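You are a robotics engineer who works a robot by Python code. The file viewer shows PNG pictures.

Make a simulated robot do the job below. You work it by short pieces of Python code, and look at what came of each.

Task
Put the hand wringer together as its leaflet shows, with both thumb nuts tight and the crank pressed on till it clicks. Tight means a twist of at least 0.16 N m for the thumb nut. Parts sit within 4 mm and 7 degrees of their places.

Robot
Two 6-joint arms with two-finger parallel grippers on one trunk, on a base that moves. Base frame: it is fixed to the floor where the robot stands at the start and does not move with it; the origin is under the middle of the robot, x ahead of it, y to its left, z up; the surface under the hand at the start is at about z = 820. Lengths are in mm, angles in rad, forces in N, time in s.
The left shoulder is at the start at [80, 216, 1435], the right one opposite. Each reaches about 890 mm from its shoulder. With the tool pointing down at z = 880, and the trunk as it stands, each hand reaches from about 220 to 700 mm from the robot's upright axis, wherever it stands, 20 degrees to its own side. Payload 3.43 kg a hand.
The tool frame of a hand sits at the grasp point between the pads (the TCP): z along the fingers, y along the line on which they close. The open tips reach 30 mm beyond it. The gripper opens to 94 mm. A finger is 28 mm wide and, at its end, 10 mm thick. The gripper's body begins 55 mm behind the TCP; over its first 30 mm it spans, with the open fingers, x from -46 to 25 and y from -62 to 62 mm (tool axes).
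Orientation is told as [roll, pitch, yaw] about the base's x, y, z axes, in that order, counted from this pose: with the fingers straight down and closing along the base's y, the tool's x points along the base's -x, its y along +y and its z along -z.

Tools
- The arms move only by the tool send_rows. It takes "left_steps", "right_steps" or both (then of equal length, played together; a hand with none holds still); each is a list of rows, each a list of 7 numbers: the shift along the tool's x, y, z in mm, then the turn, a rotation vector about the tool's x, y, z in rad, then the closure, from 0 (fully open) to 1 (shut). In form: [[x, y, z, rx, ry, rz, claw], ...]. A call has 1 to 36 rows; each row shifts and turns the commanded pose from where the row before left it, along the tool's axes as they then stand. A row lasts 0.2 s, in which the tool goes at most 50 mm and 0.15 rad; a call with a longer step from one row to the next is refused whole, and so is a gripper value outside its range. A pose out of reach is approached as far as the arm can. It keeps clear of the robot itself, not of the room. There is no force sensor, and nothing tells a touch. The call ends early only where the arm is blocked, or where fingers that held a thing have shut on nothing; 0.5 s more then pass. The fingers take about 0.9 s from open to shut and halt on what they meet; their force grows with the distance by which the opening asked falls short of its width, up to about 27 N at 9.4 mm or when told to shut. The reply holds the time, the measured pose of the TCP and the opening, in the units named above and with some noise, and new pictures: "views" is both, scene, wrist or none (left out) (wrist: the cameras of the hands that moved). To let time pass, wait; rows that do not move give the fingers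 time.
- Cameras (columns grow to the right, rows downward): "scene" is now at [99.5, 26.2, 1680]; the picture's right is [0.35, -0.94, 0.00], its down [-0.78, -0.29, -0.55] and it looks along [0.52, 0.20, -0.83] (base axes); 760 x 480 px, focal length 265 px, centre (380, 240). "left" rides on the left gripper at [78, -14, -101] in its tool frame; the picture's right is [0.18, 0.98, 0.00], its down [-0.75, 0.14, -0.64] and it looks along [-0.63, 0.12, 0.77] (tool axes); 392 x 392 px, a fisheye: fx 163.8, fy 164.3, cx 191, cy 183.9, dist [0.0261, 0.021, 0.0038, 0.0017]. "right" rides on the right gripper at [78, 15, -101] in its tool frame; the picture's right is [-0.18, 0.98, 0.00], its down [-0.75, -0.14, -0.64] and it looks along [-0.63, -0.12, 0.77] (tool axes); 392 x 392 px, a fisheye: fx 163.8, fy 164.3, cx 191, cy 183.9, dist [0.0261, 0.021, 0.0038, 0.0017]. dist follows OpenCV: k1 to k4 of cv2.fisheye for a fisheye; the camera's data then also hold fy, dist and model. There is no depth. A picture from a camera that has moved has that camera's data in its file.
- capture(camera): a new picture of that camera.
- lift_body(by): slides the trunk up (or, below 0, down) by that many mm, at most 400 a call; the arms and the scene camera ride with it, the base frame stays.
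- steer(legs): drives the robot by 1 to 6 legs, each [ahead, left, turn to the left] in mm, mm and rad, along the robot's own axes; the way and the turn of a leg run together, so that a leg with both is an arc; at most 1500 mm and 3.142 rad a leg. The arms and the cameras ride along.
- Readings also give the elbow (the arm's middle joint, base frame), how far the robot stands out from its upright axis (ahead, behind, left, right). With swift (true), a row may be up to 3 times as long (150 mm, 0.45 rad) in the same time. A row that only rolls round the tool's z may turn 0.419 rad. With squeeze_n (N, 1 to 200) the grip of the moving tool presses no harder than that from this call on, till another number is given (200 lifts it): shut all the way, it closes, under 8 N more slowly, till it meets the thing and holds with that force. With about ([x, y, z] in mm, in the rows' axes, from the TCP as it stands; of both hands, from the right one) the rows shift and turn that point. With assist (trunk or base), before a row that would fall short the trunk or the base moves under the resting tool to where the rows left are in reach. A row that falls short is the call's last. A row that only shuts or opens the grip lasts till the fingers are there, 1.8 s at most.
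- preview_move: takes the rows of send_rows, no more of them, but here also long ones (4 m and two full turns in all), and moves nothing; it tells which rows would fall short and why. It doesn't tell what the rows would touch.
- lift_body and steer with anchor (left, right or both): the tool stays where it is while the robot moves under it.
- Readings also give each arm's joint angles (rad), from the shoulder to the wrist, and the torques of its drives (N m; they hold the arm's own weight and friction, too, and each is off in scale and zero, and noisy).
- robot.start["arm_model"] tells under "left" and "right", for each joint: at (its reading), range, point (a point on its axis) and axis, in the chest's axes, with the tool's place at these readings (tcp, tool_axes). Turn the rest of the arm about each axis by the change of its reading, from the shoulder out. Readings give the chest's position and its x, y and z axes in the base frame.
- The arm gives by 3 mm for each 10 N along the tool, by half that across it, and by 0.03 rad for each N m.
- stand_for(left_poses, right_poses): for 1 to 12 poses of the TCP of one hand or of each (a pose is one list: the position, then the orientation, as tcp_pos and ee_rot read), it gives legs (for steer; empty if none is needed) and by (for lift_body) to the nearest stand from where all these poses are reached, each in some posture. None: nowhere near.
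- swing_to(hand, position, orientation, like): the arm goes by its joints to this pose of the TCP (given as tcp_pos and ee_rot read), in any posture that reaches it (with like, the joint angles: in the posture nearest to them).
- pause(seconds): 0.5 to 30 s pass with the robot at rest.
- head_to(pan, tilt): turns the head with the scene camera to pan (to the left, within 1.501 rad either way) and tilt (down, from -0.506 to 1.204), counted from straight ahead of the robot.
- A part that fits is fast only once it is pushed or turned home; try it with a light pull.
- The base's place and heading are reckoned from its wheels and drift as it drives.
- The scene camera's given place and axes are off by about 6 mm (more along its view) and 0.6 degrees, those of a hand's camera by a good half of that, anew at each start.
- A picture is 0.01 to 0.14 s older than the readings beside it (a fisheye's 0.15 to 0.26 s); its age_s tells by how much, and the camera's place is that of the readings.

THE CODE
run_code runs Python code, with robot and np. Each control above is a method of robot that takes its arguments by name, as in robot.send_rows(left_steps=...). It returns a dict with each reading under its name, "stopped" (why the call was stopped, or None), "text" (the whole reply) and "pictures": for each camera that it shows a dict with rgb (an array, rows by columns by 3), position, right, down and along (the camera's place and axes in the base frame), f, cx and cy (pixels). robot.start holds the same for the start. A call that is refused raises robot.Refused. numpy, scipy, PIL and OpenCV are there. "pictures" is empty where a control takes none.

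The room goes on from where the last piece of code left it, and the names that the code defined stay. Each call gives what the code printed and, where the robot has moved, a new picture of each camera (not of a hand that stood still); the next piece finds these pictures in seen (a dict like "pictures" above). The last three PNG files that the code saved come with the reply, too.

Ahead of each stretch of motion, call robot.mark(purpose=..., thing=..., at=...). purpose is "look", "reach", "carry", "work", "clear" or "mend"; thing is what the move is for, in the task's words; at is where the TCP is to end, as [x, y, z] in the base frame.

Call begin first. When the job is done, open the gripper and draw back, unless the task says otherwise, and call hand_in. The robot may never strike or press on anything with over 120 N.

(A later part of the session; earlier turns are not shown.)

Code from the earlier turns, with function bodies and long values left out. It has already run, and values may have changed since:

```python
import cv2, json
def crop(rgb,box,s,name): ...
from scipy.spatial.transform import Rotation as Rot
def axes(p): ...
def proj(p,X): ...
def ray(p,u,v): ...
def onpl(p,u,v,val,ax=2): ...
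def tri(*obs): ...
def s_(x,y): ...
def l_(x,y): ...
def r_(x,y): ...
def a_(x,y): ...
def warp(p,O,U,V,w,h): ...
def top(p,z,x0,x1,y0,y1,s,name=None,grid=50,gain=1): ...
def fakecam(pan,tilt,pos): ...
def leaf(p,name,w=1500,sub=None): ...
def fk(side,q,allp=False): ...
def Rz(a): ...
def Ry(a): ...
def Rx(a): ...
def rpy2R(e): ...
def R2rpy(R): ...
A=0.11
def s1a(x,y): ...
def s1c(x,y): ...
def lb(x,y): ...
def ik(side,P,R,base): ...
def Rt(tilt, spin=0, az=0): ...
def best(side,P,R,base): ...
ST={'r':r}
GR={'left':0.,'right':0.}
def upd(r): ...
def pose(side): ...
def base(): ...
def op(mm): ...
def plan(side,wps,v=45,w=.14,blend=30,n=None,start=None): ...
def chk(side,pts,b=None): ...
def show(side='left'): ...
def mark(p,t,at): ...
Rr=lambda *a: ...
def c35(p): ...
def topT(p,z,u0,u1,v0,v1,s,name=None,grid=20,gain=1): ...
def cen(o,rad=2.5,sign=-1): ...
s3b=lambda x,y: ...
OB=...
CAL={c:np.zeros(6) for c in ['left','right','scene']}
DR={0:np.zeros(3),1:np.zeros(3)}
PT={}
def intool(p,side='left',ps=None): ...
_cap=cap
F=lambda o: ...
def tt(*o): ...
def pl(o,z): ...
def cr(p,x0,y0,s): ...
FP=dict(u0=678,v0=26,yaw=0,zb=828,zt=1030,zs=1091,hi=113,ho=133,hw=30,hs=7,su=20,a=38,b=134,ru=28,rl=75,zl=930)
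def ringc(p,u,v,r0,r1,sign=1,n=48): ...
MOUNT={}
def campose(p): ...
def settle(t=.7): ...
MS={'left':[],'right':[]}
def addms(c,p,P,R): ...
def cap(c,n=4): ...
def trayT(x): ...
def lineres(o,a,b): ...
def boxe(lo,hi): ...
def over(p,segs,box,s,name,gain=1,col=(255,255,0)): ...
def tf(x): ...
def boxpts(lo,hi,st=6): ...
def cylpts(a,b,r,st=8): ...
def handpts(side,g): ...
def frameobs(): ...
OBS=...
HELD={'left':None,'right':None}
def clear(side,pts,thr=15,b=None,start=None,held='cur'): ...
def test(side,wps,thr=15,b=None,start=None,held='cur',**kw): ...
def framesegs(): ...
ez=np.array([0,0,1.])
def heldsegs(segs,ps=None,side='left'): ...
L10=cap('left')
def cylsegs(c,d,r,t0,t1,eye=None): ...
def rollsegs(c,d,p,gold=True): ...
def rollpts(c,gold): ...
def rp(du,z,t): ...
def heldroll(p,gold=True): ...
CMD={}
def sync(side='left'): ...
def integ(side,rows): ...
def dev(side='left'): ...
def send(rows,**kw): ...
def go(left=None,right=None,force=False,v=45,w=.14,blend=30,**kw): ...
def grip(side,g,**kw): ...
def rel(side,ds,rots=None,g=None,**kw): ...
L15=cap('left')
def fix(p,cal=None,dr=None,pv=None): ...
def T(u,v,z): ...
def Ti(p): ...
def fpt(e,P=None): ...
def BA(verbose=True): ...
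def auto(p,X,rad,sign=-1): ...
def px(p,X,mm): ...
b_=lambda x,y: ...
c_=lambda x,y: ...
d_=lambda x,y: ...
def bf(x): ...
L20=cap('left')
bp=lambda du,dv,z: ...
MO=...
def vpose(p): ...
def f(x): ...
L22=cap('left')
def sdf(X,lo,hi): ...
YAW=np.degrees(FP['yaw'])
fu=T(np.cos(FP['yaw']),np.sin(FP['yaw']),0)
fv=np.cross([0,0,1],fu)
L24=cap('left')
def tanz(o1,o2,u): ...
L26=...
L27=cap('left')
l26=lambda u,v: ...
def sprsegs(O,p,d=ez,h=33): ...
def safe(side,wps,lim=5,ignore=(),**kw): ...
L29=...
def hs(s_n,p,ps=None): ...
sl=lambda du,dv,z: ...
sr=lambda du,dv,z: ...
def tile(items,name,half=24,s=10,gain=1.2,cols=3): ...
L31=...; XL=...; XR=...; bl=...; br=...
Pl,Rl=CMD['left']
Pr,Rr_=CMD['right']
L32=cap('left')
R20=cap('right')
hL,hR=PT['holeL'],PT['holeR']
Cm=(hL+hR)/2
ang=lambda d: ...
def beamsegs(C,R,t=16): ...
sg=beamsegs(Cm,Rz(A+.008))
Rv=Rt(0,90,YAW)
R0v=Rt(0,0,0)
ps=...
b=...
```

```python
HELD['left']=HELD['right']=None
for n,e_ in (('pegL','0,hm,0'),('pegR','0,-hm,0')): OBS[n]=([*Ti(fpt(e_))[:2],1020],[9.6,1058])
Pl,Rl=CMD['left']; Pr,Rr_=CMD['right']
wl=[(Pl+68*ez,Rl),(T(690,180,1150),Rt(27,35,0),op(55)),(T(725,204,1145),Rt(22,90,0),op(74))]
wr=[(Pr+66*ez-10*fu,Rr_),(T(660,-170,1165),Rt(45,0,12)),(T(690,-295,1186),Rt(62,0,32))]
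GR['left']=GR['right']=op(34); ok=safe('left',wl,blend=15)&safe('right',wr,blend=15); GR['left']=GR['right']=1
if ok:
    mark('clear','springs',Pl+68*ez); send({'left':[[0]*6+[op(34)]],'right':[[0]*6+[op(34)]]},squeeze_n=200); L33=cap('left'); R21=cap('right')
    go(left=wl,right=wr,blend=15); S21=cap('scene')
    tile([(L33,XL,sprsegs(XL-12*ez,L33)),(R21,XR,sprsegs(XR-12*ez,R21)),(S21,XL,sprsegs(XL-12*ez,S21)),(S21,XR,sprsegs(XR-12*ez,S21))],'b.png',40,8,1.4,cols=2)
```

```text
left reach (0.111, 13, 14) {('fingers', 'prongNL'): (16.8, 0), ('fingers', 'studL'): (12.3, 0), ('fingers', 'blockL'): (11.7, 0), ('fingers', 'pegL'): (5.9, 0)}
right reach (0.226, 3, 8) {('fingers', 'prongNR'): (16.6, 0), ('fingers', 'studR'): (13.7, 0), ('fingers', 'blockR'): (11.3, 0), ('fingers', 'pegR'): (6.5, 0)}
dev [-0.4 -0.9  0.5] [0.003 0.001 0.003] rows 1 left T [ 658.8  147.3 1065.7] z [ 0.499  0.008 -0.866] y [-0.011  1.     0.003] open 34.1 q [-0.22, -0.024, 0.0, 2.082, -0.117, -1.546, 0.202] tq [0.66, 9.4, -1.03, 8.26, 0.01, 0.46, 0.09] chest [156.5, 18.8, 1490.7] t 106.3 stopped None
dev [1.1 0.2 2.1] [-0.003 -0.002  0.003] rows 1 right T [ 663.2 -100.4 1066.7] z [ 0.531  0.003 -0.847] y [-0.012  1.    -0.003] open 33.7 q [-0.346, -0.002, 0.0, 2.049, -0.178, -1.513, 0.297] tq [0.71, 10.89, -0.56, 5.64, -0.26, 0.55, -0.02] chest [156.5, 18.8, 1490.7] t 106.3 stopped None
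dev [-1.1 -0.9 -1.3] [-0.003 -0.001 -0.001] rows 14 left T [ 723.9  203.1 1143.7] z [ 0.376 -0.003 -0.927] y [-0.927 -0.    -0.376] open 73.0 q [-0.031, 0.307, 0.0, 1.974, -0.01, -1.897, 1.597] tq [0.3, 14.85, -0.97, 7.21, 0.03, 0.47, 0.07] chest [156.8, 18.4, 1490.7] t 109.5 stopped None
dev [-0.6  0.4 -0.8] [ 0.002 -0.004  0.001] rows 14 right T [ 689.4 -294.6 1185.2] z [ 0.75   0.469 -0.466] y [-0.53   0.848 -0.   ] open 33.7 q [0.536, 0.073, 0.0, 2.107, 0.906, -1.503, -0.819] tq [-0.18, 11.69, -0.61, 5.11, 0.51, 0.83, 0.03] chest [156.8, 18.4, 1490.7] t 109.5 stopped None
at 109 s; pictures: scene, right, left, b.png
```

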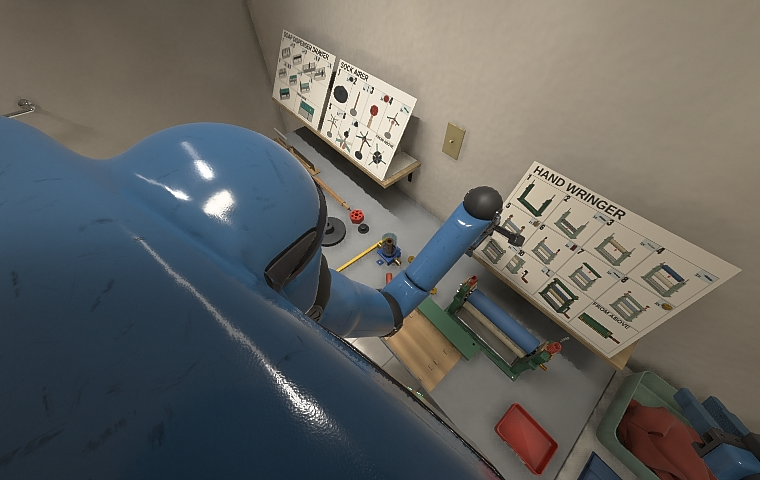

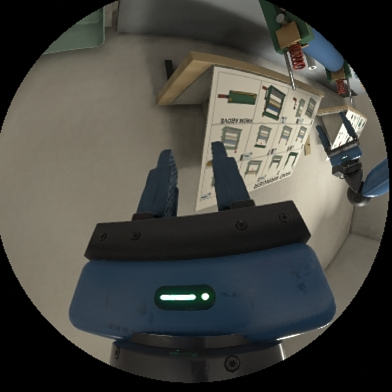

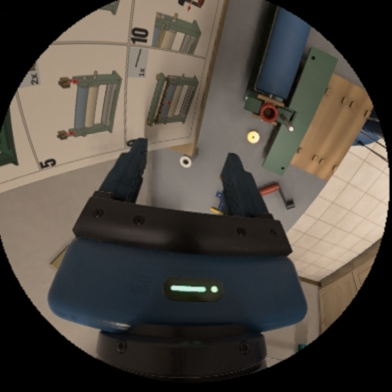

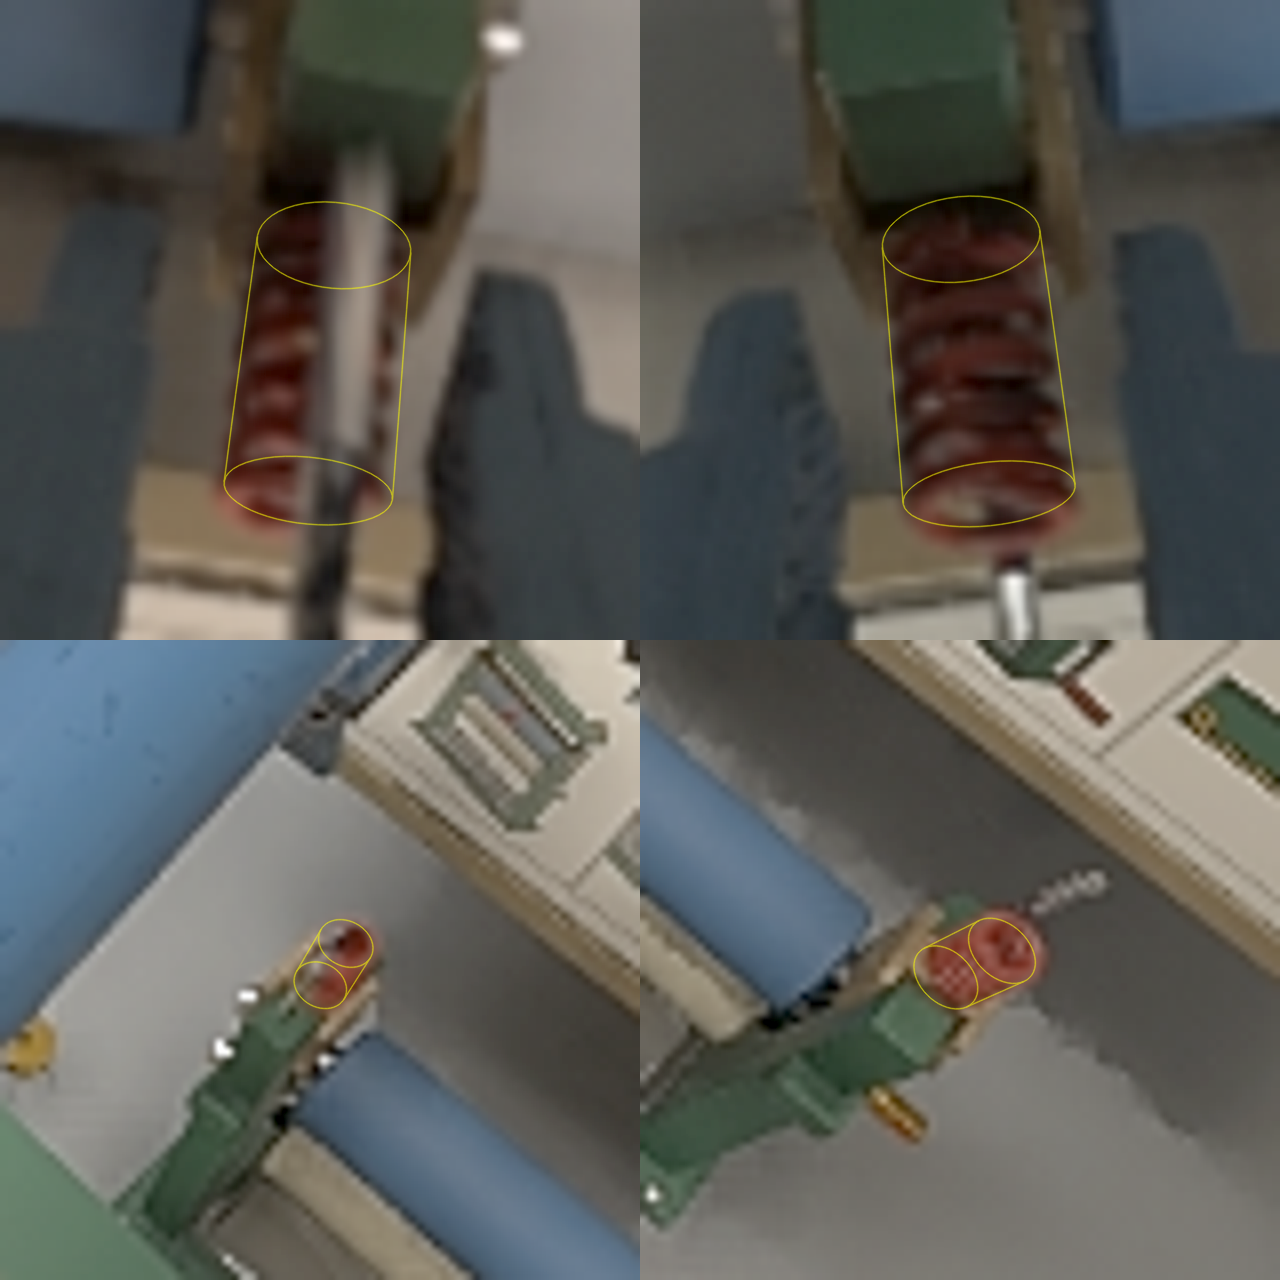

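```python
L34=cap('left'); L34['loose']=True; R22=cap('right'); leaf(fix(L34),'a.png',1200,sub=(0,0.36,0.5,1.03))
mark('reach','top board',Cm+15*ez)
r=upd(robot.steer(legs=[[-146,-51,0]])); print(r['stopped'],r['robot x, y, heading']); settle(); EP=2; DR[2]=np.zeros(3); sync('left'); sync('right'); show(); show('right')
L35=cap('left'); R23=cap('right'); S22=cap('scene')
over(L35,framesegs()+beamsegs(Cm,Rz(A+.008),13.5),(0,0,392,260),3.5,'b.png',1.2); over(R23,framesegs(),(220,0,350,120),9,'c.png',1.2)
```

```text
None [21.1, -48.7, 0.107]
left T [ 578.   150.2 1144.9] z [ 0.377 -0.002 -0.926] y [-0.926  0.004 -0.377] open 73.0 q [-0.031, 0.307, 0.0, 1.976, -0.01, -1.897, 1.593] tq [0.38, 14.16, -0.74, 7.28, 0.09, 0.32, 0.08] chest [16.9, -48.7, 1489.9] t 112.1 stopped None
right T [ 543.7 -349.3 1188.2] z [ 0.753  0.464 -0.466] y [-0.526  0.851 -0.001] open 33.7 q [0.534, 0.075, 0.0, 2.108, 0.902, -1.503, -0.815] tq [0.49, 11.33, -0.63, 4.97, 0.62, 0.78, 0.03] chest [16.9, -48.7, 1489.9] t 112.1 stopped None
at 112 s; pictures: scene, right, left, a.png, b.png, c.png
```

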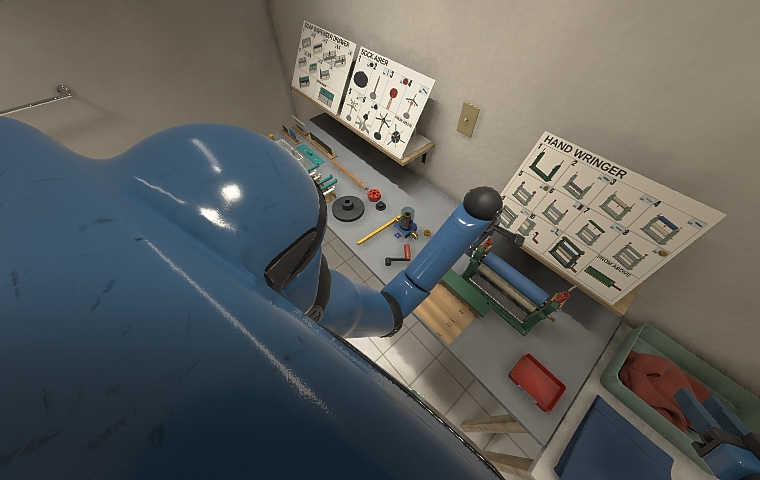

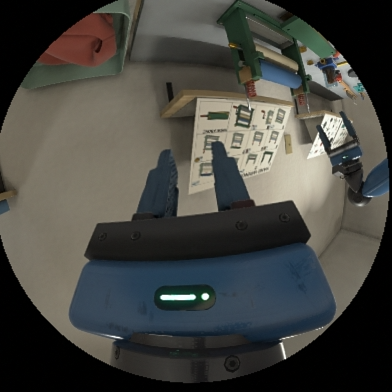

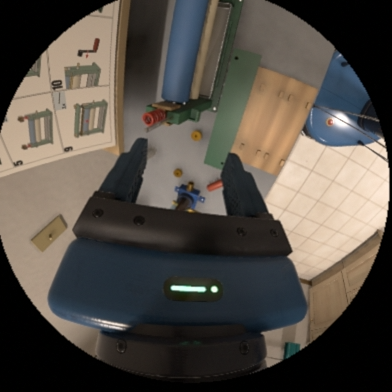

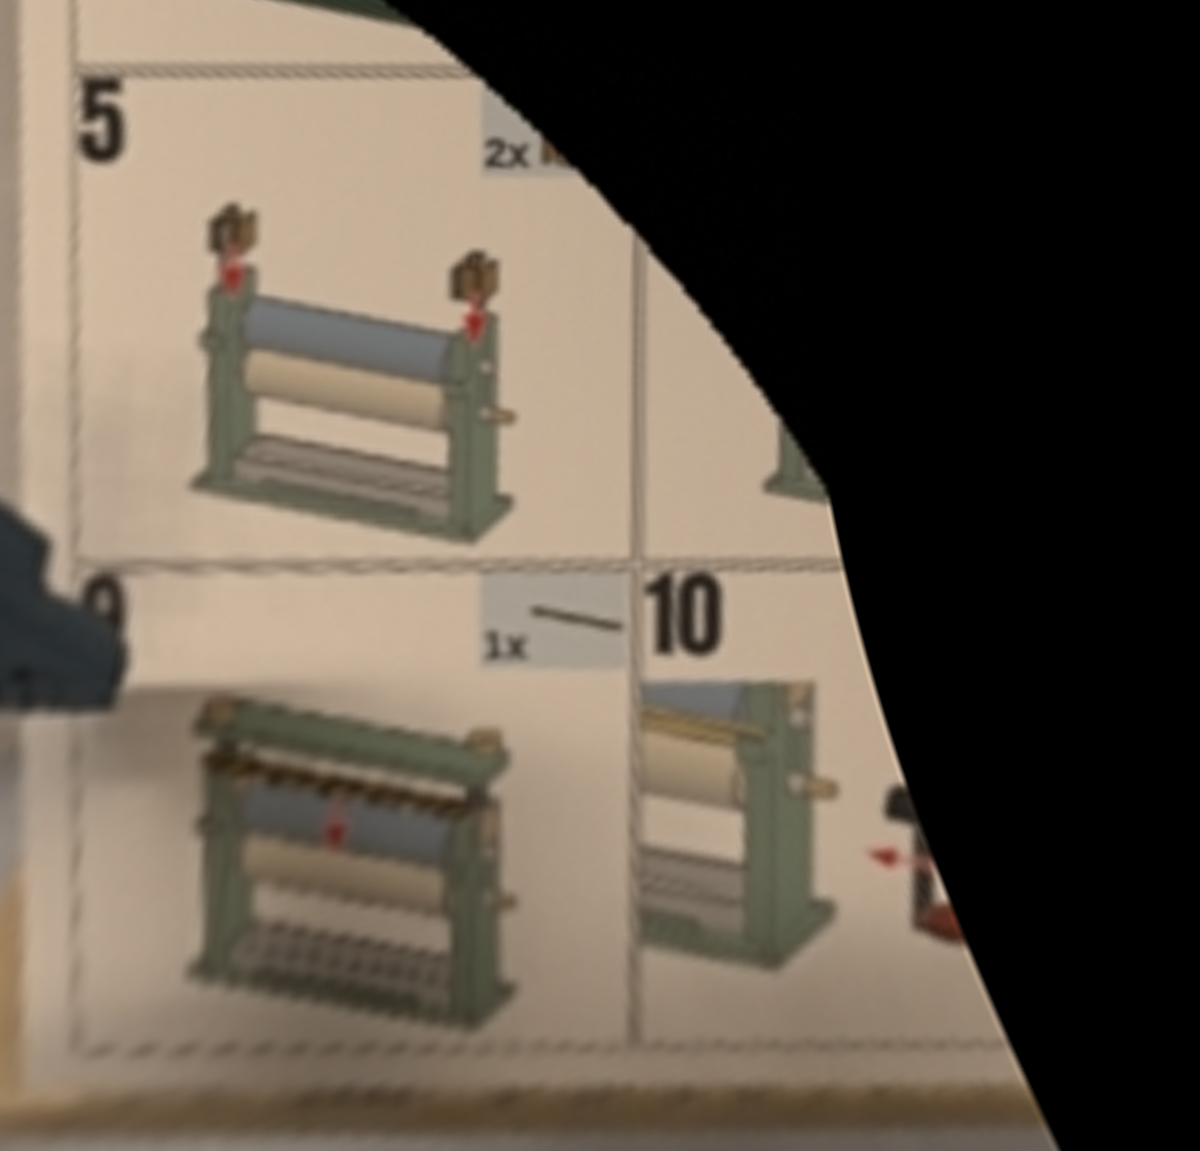

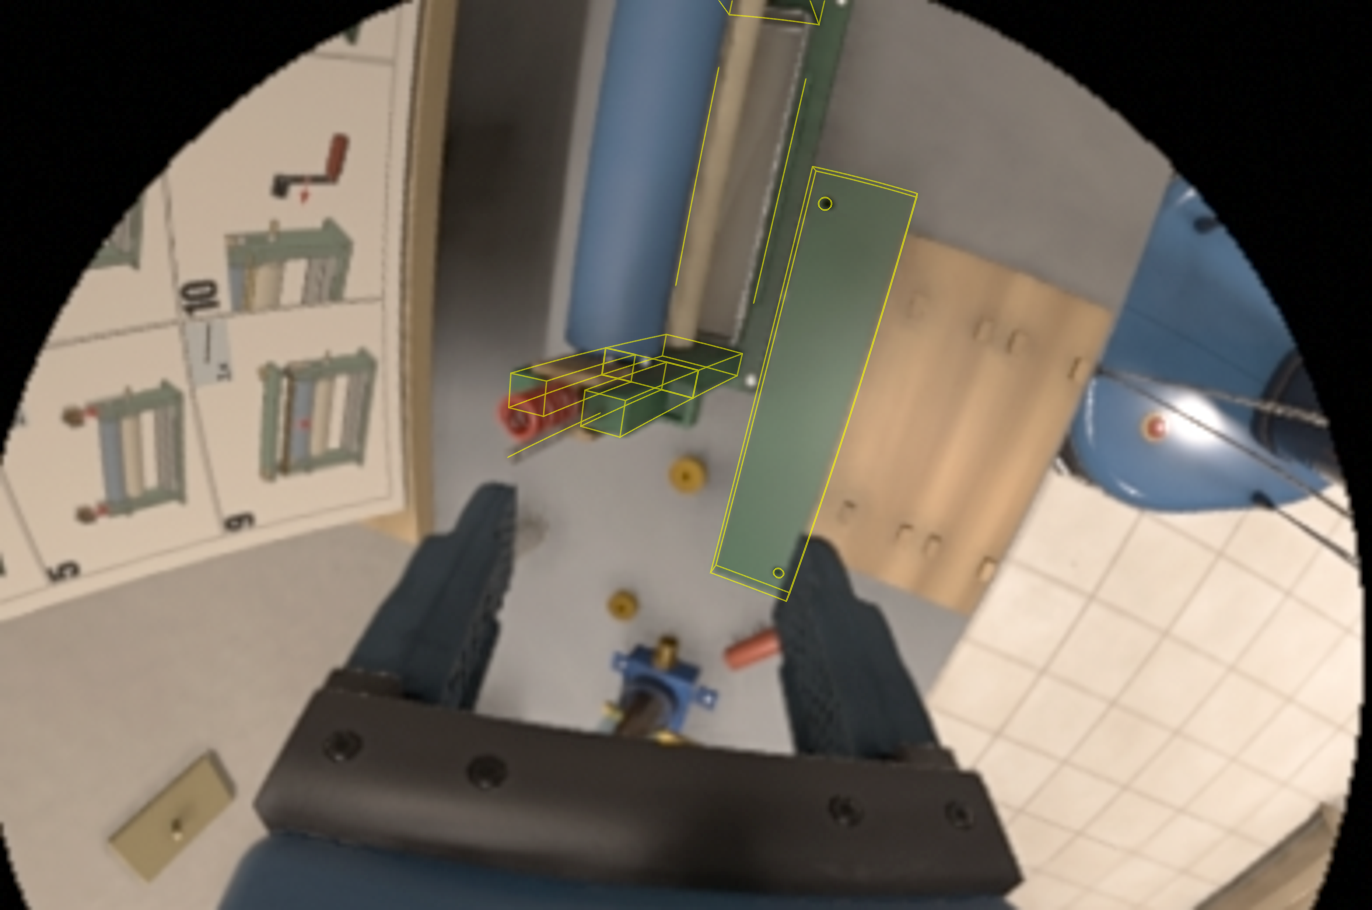

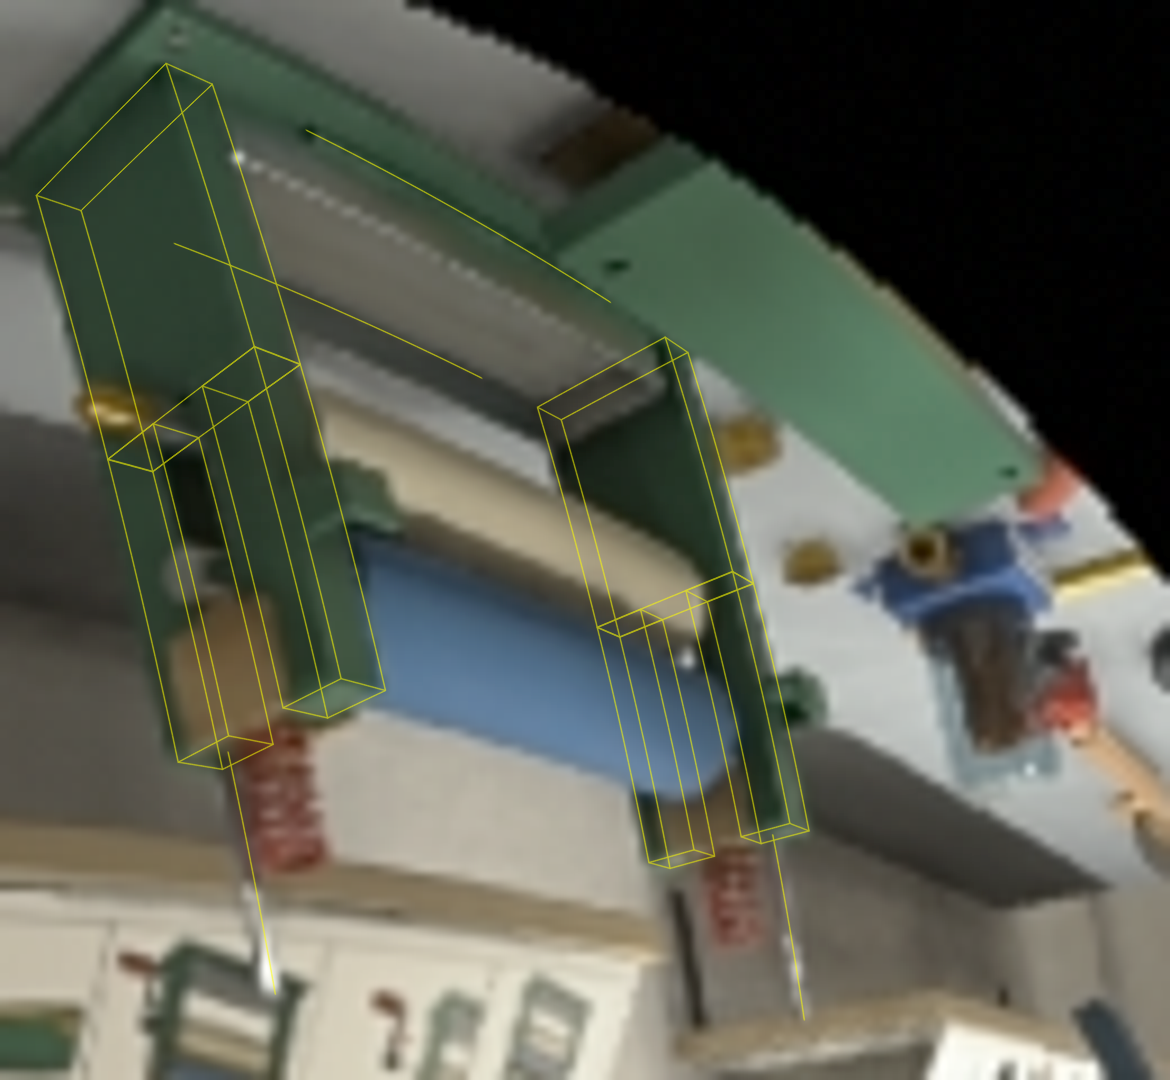

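```python
Rg=Rt(0,90,YAW-.1); Pg=Cm+(30-16)*ez
wp=[(Pg+110*ez,Rg),(Pg+45*ez,Rg)]
if safe('left',wp+[(Pg,)],lim=4):
    go(left=wp); settle(); L36=cap('left')
    for p in (L35,L36):
        OB['holeR'].append(auto(p,PT['holeR'],px(p,PT['holeR'],4.5)+1.5)); OB['nut1'].append(auto(p,PT['nut1'],2.3)); MO.append((auto(p,fpt('-a,b,zb+1'),3,1),'-a,b,zb+1'))
    OB['holeL'].append(auto(L35,PT['holeL'],3)); OB['holeR'].append(auto(R23,PT['holeR'],2.5)); OB['holeL'].append(auto(R23,PT['holeL'],2)); OB['nut2'].append(auto(L35,PT['nut2'],1.8))
    for p in (L31,L32,L26,L27,L22): 
        MO.append((auto(p,fpt('-a,b,zb+1' if p in (L31,L32,L22) else '-a,-b,zb+1'),3,1),'-a,b,zb+1' if any(p is x for x in (L31,L32,L22)) else '-a,-b,zb+1')) if False else None
    r23=cr(R23,220,0,9); MO+=[(r23(273,994),'su,-hm,zs'),(r23(802,1020),'-su,hm,zs'),(cr(L26,135,70,8)(365,1070),'su,-hm,zs'),(auto(L26,fpt('-a,-b,zb+1'),3,1),'-a,-b,zb+1'),(auto(L34,fpt('-su,hm,zs'),4,1),'-su,hm,zs')]
    OB['holeR']+=[auto(L26,PT['holeR'],3.5),auto(L34,PT['holeR'],3)]; OB['holeL'].append(auto(L34,PT['holeL'],3)); OB['nut1'].append(auto(L34,PT['nut1'],2)); OB['cart'].append(auto(L34,PT['cart'],3.5))
    OB['nut1']+=[auto(L20,PT['nut1'],8)]; OB['nut2']+=[auto(L24,PT['nut2'],6),auto(L29,PT['nut2'],6),auto(L20,PT['nut2'],2.3)]; OB['cart'].append(auto(L24,PT['cart'],9)); OB['scrF'].append(auto(L24,PT['scrF'],4,1))
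    BA()
    def beamsegs(C,R,t=13.5): return [np.array(x)@R.T+C for x in boxe([-29.3,-145,-t],[29.3,145,0])]+cylsegs(C+R@[-18.7,124.7,0],R[:,2],3.8,0,0)+cylsegs(C+R@[18.7,-124.7,0],R[:,2],3.8,0,0)
    over(L36,framesegs()+beamsegs(Cm,Rz(A+.007)),(50,0,350,240),4.5,'a.png',1.2)
```

```text
left reach (0.124, 0, 7) {('fingers', 'studL'): (10.7, 4), ('fingers', 'prongNL'): (2.6, 6), ('body', 'studL'): (1.5, 5), ('fingers', 'blue'): (14.4, 4), ('fingers', 'blockL'): (14.7, 5), ('fingers', 'pocketL'): (-8.6, 3), ('body', 'pegL'): (13.7, 5), ('fingers', 'cream'): (14.4, 4), ('body', 'prongNL'): (-6.4, 6), ('body', 'blockL'): (5.6, 4), ('wrist', 'studL'): (15.6, 4), ('fingers', 'postL'): (2.6, 6), ('body', 'blue'): (0.6, 6), ('body', 'pocketL'): (-7.7, 6), ('body', 'cream'): (0.6, 6), ('wrist', 'prongNL'): (7.8, 6), ('fingers', 'beam'): (5.7, 6), ('wrist', 'blockL'): (19.9, 5), ('fingers', 'tray'): (12.0, 6), ('body', 'postL'): (12.2, 6), ('wrist', 'pocketL'): (9.3, 6), ('wrist', 'blue'): (19.9, 6), ('cam', 'pocketL'): (19.6, 6)}
at 112 s; pictures: none, as the robot has not moved
```

```python
OBS['stand']=([555,35,819],[625,275,838])
def Rlean(ln,t=0,dy=0): return Rot.from_rotvec(-fv*np.radians(t)).as_matrix()@Rot.from_rotvec(-fu*np.radians(ln)).as_matrix()@Rt(0,90,YAW+dy)
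Rg=Rlean(32); Pg=Cm-17*ez-30*Rg[:,2]-5*fv
wp=[(Pg+190*ez-35*fu+10*fv,Rlean(20,12)),(Pg+85*ez-22*fu+14*fv,Rlean(32,2)),(Pg+40*ez-6*fu+10*fv,Rg)]
safe('left',wp+[(Pg+25*ez+5*fv,),(Pg,)],lim=4,blend=15); print(ik('left',Pg,Rg,base())[0],ik('left',fpt('0,0,1125')+Pg-Cm,Rg,base())[0],ik('left',fpt('-60,30,1125')+Pg-Cm,Rg,base())[0])
```

```text
left reach (0.118, 0, 9) {('fingers', 'pocketL'): (3.3, 6), ('fingers', 'prongNL'): (2.6, 8), ('fingers', 'postL'): (2.6, 8), ('body', 'pocketL'): (15.7, 7), ('fingers', 'beam'): (5.6, 8), ('body', 'prongNL'): (15.5, 8), ('cam', 'pocketL'): (4.6, 8), ('fingers', 'stand'): (8.0, 8), ('fingers', 'tray'): (13.7, 8), ('body', 'postL'): (19.3, 8), ('fingers', 'fbase'): (16.9, 8)}
(array([ 0.217,  0.575,  0.   ,  0.611,  0.56 , -1.351,  1.193]), np.float64(0.5762663640141601), np.float64(670.7833246676765)) (array([-0.034,  0.732,  0.   ,  1.149,  0.576, -1.81 ,  1.775]), np.float64(0.19702519863474843), np.float64(611.43822186568)) (array([ 0.018,  0.551,  0.   ,  1.474,  0.609, -1.957,  1.818]), np.float64(0.05003257558612084), np.float64(553.958040868469))
at 112 s; pictures: none, as the robot has not moved
```

```python
Pg=Cm-17*ez-30*Rg[:,2]
wp=[(Pg+190*ez-35*fu+10*fv,Rlean(20,12),op(68)),(Pg+85*ez-22*fu+14*fv,Rlean(32,2)),(Pg+38*ez-4*fu+8*fv,Rg)]
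if safe('left',wp+[(Pg+25*ez+5*fv,),(Pg,)],lim=3,blend=15,ignore=['beam']):
    go(left=wp,blend=15); settle(); L36=cap('left')
    def beamsegs(C,R,t=13.5): return [np.array(x)@R.T+C for x in boxe([-29.3,-145,-t],[29.3,145,0])]+cylsegs(C+R@[-18.7,124.7,0],R[:,2],3.8,0,0)+cylsegs(C+R@[18.7,-124.7,0],R[:,2],3.8,0,0)
    for p in (L35,L36): OB['holeR'].append(auto(p,PT['holeR'],px(p,PT['holeR'],4.5)+1.5))
    OB['nut1'].append(auto(L35,PT['nut1'],2.3)); MO.append((auto(L35,fpt('-a,b,zb+1'),3,1),'-a,b,zb+1'))
    OB['holeL'].append(auto(L35,PT['holeL'],3)); OB['holeR'].append(auto(R23,PT['holeR'],2.5)); OB['holeL'].append(auto(R23,PT['holeL'],2)); OB['nut2'].append(auto(L35,PT['nut2'],1.8))
    r23=cr(R23,220,0,9); MO+=[(r23(273,994),'su,-hm,zs'),(r23(802,1020),'-su,hm,zs'),(cr(L26,135,70,8)(365,1070),'su,-hm,zs'),(auto(L26,fpt('-a,-b,zb+1'),3,1),'-a,-b,zb+1'),(auto(L34,fpt('-su,hm,zs'),4,1),'-su,hm,zs')]
    OB['holeR']+=[auto(L26,PT['holeR'],3.5),auto(L34,PT['holeR'],3)]; OB['holeL'].append(auto(L34,PT['holeL'],3)); OB['nut1'].append(auto(L34,PT['nut1'],2)); OB['cart'].append(auto(L34,PT['cart'],3.5))
    OB['nut1']+=[auto(L20,PT['nut1'],8)]; OB['nut2']+=[auto(L24,PT['nut2'],6),auto(L29,PT['nut2'],6),auto(L20,PT['nut2'],2.3)]; OB['cart'].append(auto(L24,PT['cart'],9)); OB['scrF'].append(auto(L24,PT['scrF'],4,1))
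    BA()
    over(L36,framesegs()+beamsegs(Cm,Rz(A+.007)),(50,0,350,240),4.5,'a.png',1.2)
```

```text
left reach (0.118, 0, 9) {('fingers', 'pocketL'): (7.5, 6), ('fingers', 'postL'): (5.6, 8), ('fingers', 'prongNL'): (5.6, 8), ('fingers', 'beam'): (2.7, 8), ('cam', 'pocketL'): (4.7, 8), ('fingers', 'stand'): (7.9, 8), ('fingers', 'fbase'): (16.9, 8), ('fingers', 'tray'): (17.6, 8)}
dev [ 0.6  0.5 -1.1] [ 0.001  0.003 -0.003] rows 8 left T [585.7 178.7 915.7] z [ 0.    -0.529 -0.849] y [-1.    -0.006  0.003] open 68.4 q [0.246, 0.487, 0.0, 0.895, 0.541, -1.536, 1.271] tq [0.84, 16.74, -0.28, 7.38, 0.62, -0.32, 0.14] chest [18.0, -50.3, 1488.8] t 114.2 stopped None
nut1 [664.9 246.7 835.9] [0.4 0.4 0.9] [0.1 0.1 0.2 0.3 0.1 0.2 0.  0.3 0.1 0.  0.1 0.3 0.3 0.1 0.2]
nut2 [698.8 392.7 836.4] [0.4 0.4 0.8] [0.3 0.2 0.1 0.2 0.1 0.  0.1 0.2 0.3 0.4 0.4 0.2 0.1 0.1]
holeL [569.4 279.2 870.5] [0.4 0.5 1. ] [0.3 0.5 0.5 0.2 0.2 0.3 0.5 0.4 0.4 0.5 0.6 3.7 0.3 0.4]
holeR [608.8  29.9 870. ] [0.4 0.4 0.8] [0.4 0.2 0.  0.1 0.2 0.1 0.2 0.4 0.1 0.2 0.1 0.2 0.1 0.1 0.1 0.  0.2 0.1 0.1 0.1 0.1]
cart [806.4 353.1 891.6] [0.4 0.4 0.9] [0.4 0.3 0.1 0.1 0.1 0.1 0.  0.1 0.  0.3 0.2 0.1]
scrF [692.3 469.8 824.9] [0.5 0.7 1.1] [0.9 0.4 0.1 0.2 0.6]
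scrN [596.2 469.6 823.9] [0.6 0.8 1.2] [0.2 0.2 0.5 0.3 0.1]
spr1 [810.6 288.6 853.6] [0.5 0.6 1.3] [0.5 0.1 0.1]
peg1 [718.2 310.4 865.5] [0.4 0.5 0.9] [0.2 0.5 0.4 0.4 0.2]
core [645.2 470.9 922.7] [0.8 1.6 2.3] [0.2 0.1]
shelf [ 759.2  246.9 1032.8] [2.7 0.9 2.9] [0.  0.1 0.1]
model res [0.3 0.4 0.4 0.3 0.4 0.  0.3 0.5 0.3 0.6 0.2 0.4 0.2 0.1 0.2 0.2 0.7 0.1 0.3 0.3 0.3 0.3 0.1 0.1 1.2 0.7 0.7 0.4 0.3 0.5 0.3 0.2 0.3 0.7 0.4 0.5 0.7
 0.  0.4 0.2 0.3 0.2 1.2 0.7 0.5 0.7 0.5 0.5 0.3 0.5 0.6 0.2 0.3 0.1 0.2 0.2 0.3 0.2 0.2 0.6 0.3 0.5 0.6 0.4 0.1 0.2 0.1 0.1 0.2 0.5 0.  0.  0.6 0.4
 0.1 0.1 0.2 0.2 0.2 0.3] sym [-0.44  -0.385  0.097  0.318  0.153] cost 117.6 time 7
{'left': [3.0823, 1.8225, -0.5817, 0.002, 0.008, 0.001], 'right': [-1.9, 0.7647, 0.7241, 0.0006, 0.001, -0.0025], 'scene': [7.2973, 0.9611, 3.3232, 0.0007, -0.0017, -0.0022]} [0.213 0.587 0.62  0.001 0.001 0.001 1.125 1.14  1.347 0.003 0.002 0.002] {0: [-0.9729, 0.1177, -0.0014], 1: [0.0, 0.0, 0.0], 2: [1.2776, 0.9977, 0.0015]}
{'u0': 675.6, 'v0': 25.4, 'yaw': 0.0104, 'zb': 830.0, 'zt': 1022.5, 'zs': 1090.6, 'hi': 116.3, 'ho': 133.1, 'hw': 29.6, 'hs': 9.9, 'su': 18.8, 'a': 39.0, 'b': 134.1, 'ru': 29.3, 'rl': 79.1, 'zl': 927.1}
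at 115 s; pictures: scene, left, a.png
```

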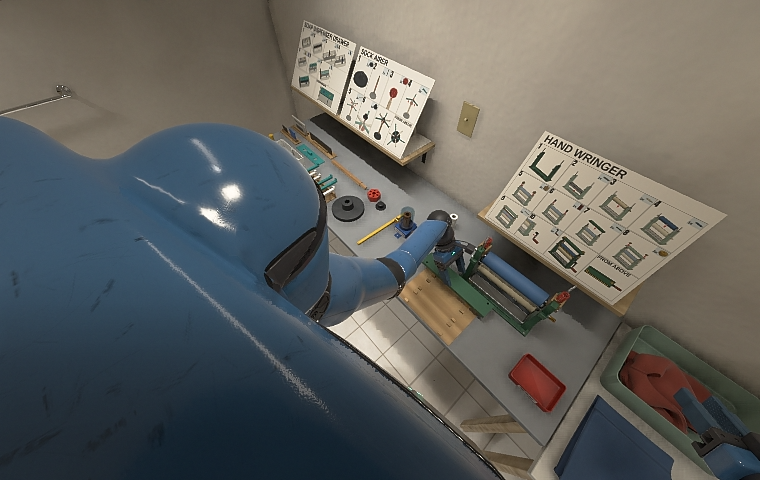

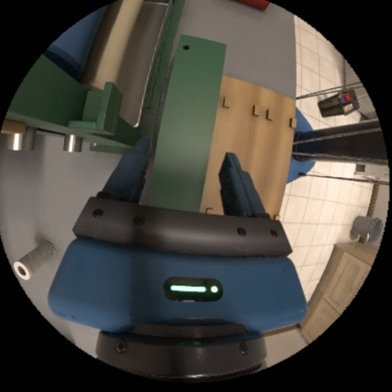

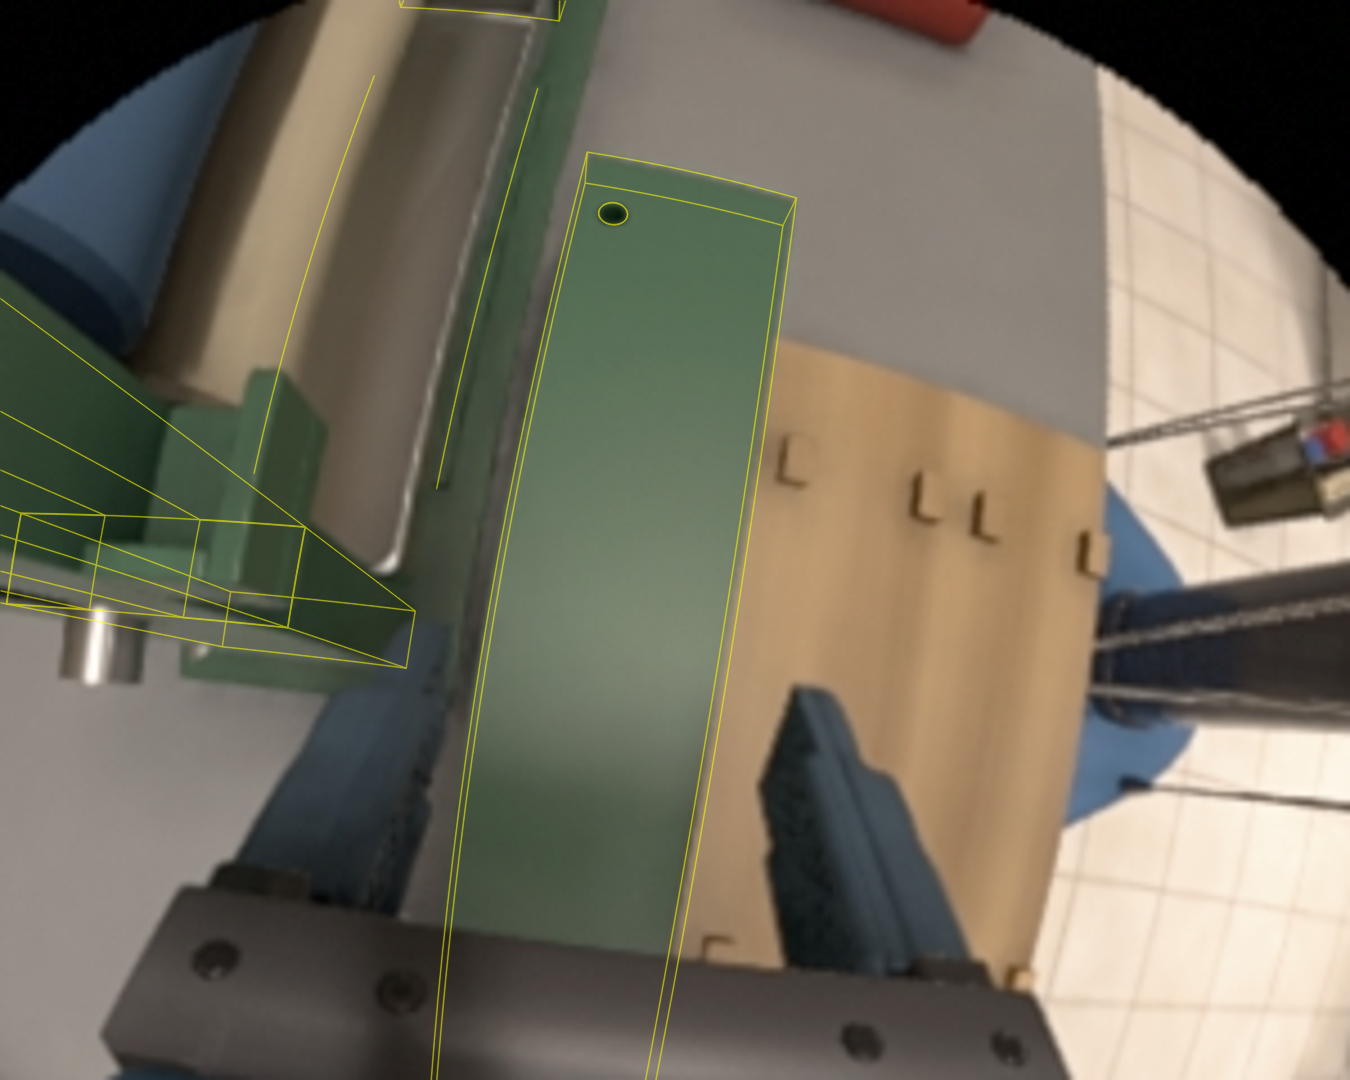

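```python
OB['holeL'].pop(11)
def rawpose(side):
    r=ST['r']; return np.array(r[side+'_tcp_pos'],float),rpy2R(r[side+'_ee_rot'])
def toW(ps,ep=None):
    d=DR[EP if ep is None else ep]; o=np.array([672.6,104.5,0]); Z=Rz(d[2]); return Z@(ps[0]-o)+o+T(d[0],d[1],0),Z@ps[1]
def pose(side): return toW(rawpose(side))
def cap(c,n=4):
    p=_cap(c,n); p['cam']=c;p['ep']=EP
    if c!='scene':
        P,R=rawpose(c); addms(c,p,P,R); P2,R2_=campose(p); P=(P+P2)/2; R=Rot.from_matrix([R,R2_]).mean().as_matrix()
        t,M=MOUNT[c]; M=R@M; p.update(position=P+R@t,right=M[:,0],down=M[:,1],along=M[:,2]); p['pose']=toW((P,R)); p['open']=ST['r'][c+'_opening']; p['cmd']=CMD[c]
    return p
_intool=intool
def toolcam(p):
    t,M=MOUNT[p['cam']]; c=CAL[p['cam']]; q=dict(p); M2=M@cv2.Rodrigues(c[3:])[0]; q.update(position=t+M@c[:3],right=M2[:,0],down=M2[:,1],along=M2[:,2],fixed=True); return q
def vpose(p):
    q=fix(p); q0=toolcam(p); R=axes(q)@axes(q0).T; return q['position']-R@q0['position'],R
for s_n in CMD: CMD[s_n]=toW(CMD[s_n])
print({c:(np.mean([m[0] for m in MS[c]],0),np.std([m[0] for m in MS[c]],0)) for c in MS})
YAW=np.degrees(FP['yaw']); fu=T(np.cos(FP['yaw']),np.sin(FP['yaw']),0); fv=np.cross([0,0,1],fu); OBS.update(frameobs())
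hL,hR=PT['holeL'],PT['holeR']; Cm=(hL+hR)/2; by=ang(hL-hR)-np.arctan2(124.7,-18.75); print(by)
Rg=Rlean(32,0,np.degrees(by-FP['yaw'])); Pg=Cm-17*ez-30*Rg[:,2]
go(left=[(Pg+22*ez+4*fv,Rg),(Pg,Rg)],v=15); d,w=dev()
if np.linalg.norm(d)<3: grip('left',1)
L37=cap('left'); P,R=L37['pose']; BH=(R.T@(Cm-P),R.T@Rz(A+by)); print(BH)
over(L37,beamsegs(Cm,Rz(A+by)),(90,0,300,230),5.5,'a.png',1.2)
```

```text
{'left': (array([  78.367,  -14.986, -101.239]), array([1.043, 0.883, 0.952])), 'right': (array([  77.621,   14.99 , -101.173]), array([0.779, 0.752, 0.701]))}
0.007529160117424993
dev [ 1.  -0.1  1.1] [ 0.002 -0.     0.003] rows 4 left T [589.9 170.3 879.8] z [ 0.007 -0.529 -0.849] y [-1.    -0.011 -0.002] open 68.4 q [0.227, 0.564, 0.0, 0.639, 0.555, -1.37, 1.192] tq [0.91, 17.53, -0.31, 6.97, 0.63, -0.4, 0.12] chest [17.8, -50.1, 1488.8] t 116.1 stopped None
dev [ 0.  -0.7 -0.1] [ 0.002 -0.     0.002] rows 1 left T [589.  169.7 878.6] z [ 0.007 -0.529 -0.849] y [-1.    -0.01  -0.002] open 57.9 q [0.227, 0.562, 0.0, 0.644, 0.553, -1.372, 1.194] tq [0.27, 15.64, -1.14, 6.07, 0.51, -0.23, 0.12] chest [18.0, -49.8, 1489.4] t 117.5 stopped None
(array([ 8.584, -0.032, 15.791]), array([[ 0.001, -0.849,  0.529],
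       [-1.   , -0.001, -0.001],
       [ 0.002, -0.529, -0.849]]))
at 118 s; pictures: scene, left, a.png
```

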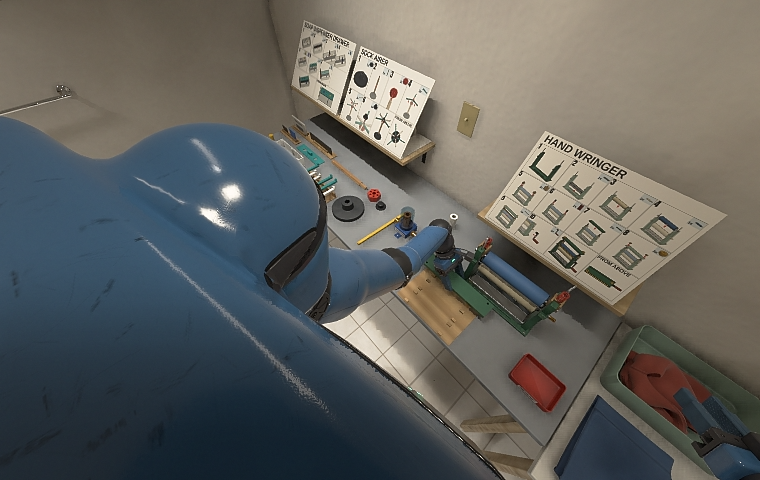

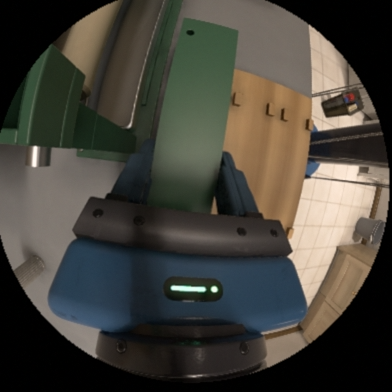

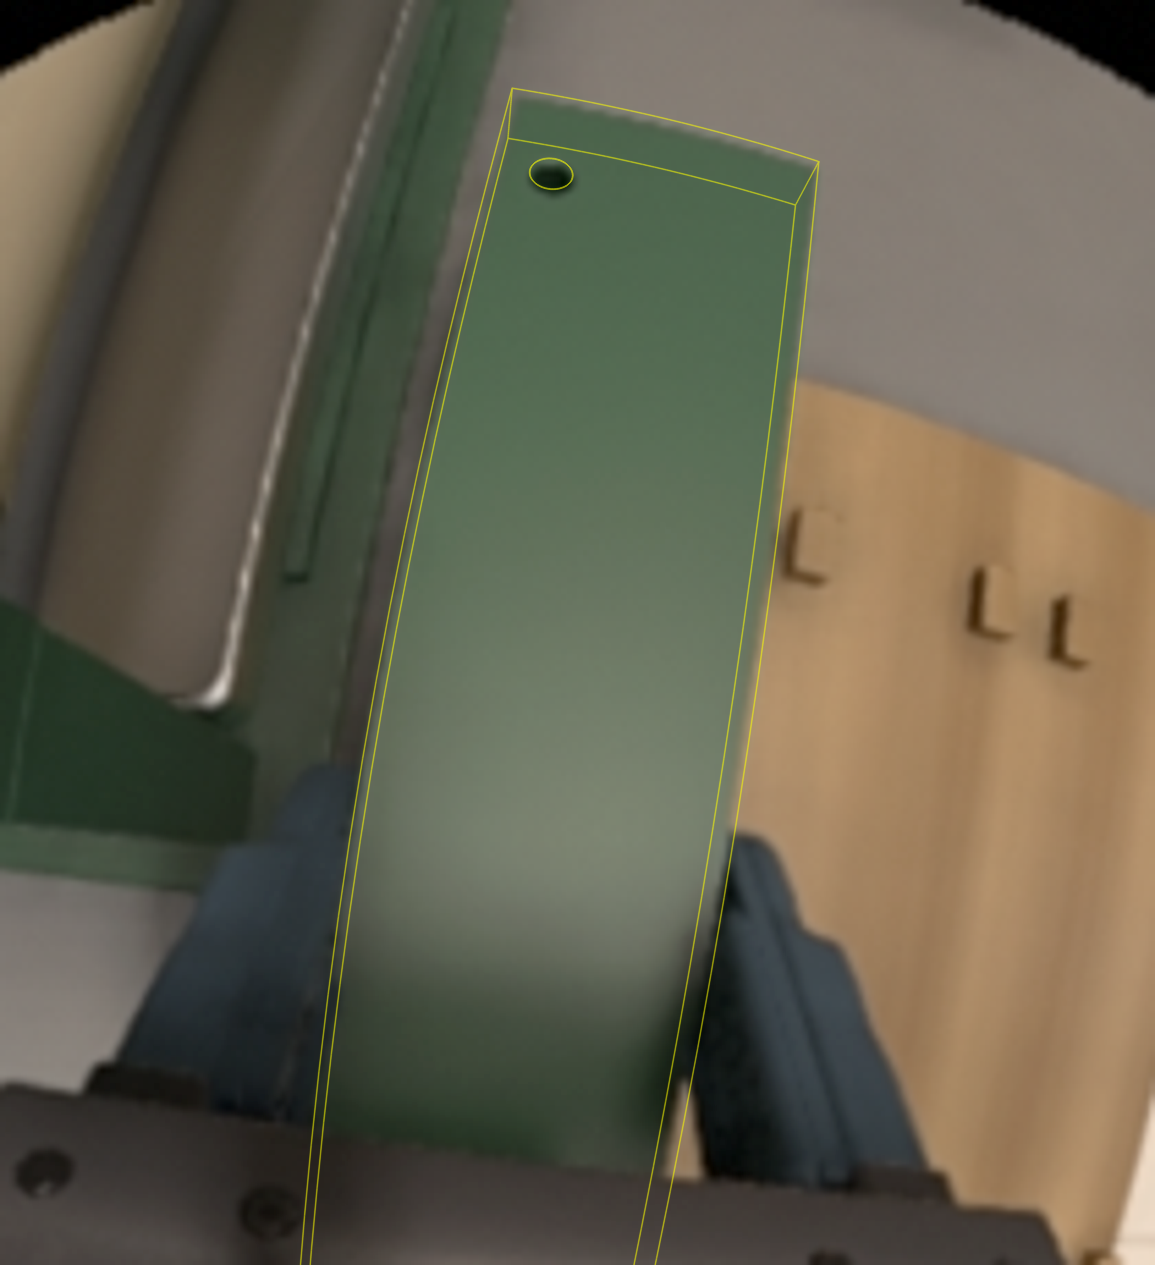

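```python
HELD['left']=np.vstack([boxpts([-29.3,-145,-13.5],[29.3,145,0],4),cylpts([0,124.7,-26],[0,124.7,-13],5,3),cylpts([0,-124.7,-26],[0,-124.7,-13],5,3)])@BH[1].T+BH[0]; OBS.pop('beam')
def bm(du,dv,z,t=0):
    Rb=Rot.from_rotvec(-fv*np.radians(t)).as_matrix()@Rz(A+FP['yaw']); R=Rb@BH[1].T; return fpt('0,0,0')+du*fu+dv*fv+z*ez-R@BH[0],R
P,R=CMD['left']
wp=[(P+34*ez-4*fu,R),bm(-112,120,960,2),bm(-95,50,1125,12),bm(-42,0,1128,2)]
if safe('left',wp,lim=3,ignore=['stand'],blend=25,v=36):
    mark('carry','top board',bm(0,0,1073)[0]); go(left=wp,blend=25,v=36); settle()
    L38=cap('left'); R24=cap('right'); S23=cap('scene')
    def hbm(ps): return beamsegs(ps[0]+ps[1]@BH[0],ps[1]@BH[1])
    over(L38,hbm(L38['pose'])+framesegs(),(110,0,270,130),8,'a.png',1.3)
    over(R24,hbm(L38['pose'])+framesegs(),(225,70,335,145),12,'b.png',1.3)
    over(S23,hbm(L38['pose']),(455,210,595,325),10,'c.png',1.2)
```

```text
left reach (0.1, 8, 11) {('cam', 'pocketL'): (6.0, 0), ('fingers', 'postL'): (11.2, 0), ('fingers', 'prongNL'): (11.2, 0), ('fingers', 'stand'): (12.1, 0), ('load', 'stand'): (10.0, 0), ('body', 'pocketL'): (13.2, 1), ('body', 'prongNL'): (17.9, 2), ('fingers', 'pocketL'): (6.4, 2), ('load', 'studL'): (18.4, 10)}
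dev [ 1.3 -0.4 -0.1] [ 0.001  0.007 -0.001] rows 11 left T [ 634.4   40.2 1136.8] z [ 0.03  -0.528 -0.849] y [-1.    -0.011 -0.029] open 57.9 q [-0.03, 0.585, 0.0, 1.428, 0.59, -1.899, 1.829] tq [1.13, 20.83, -0.39, 8.56, 0.93, 0.27, 0.1] chest [18.5, -49.9, 1489.4] t 120.2 stopped None
at 121 s; pictures: scene, left, a.png, b.png, c.png
```

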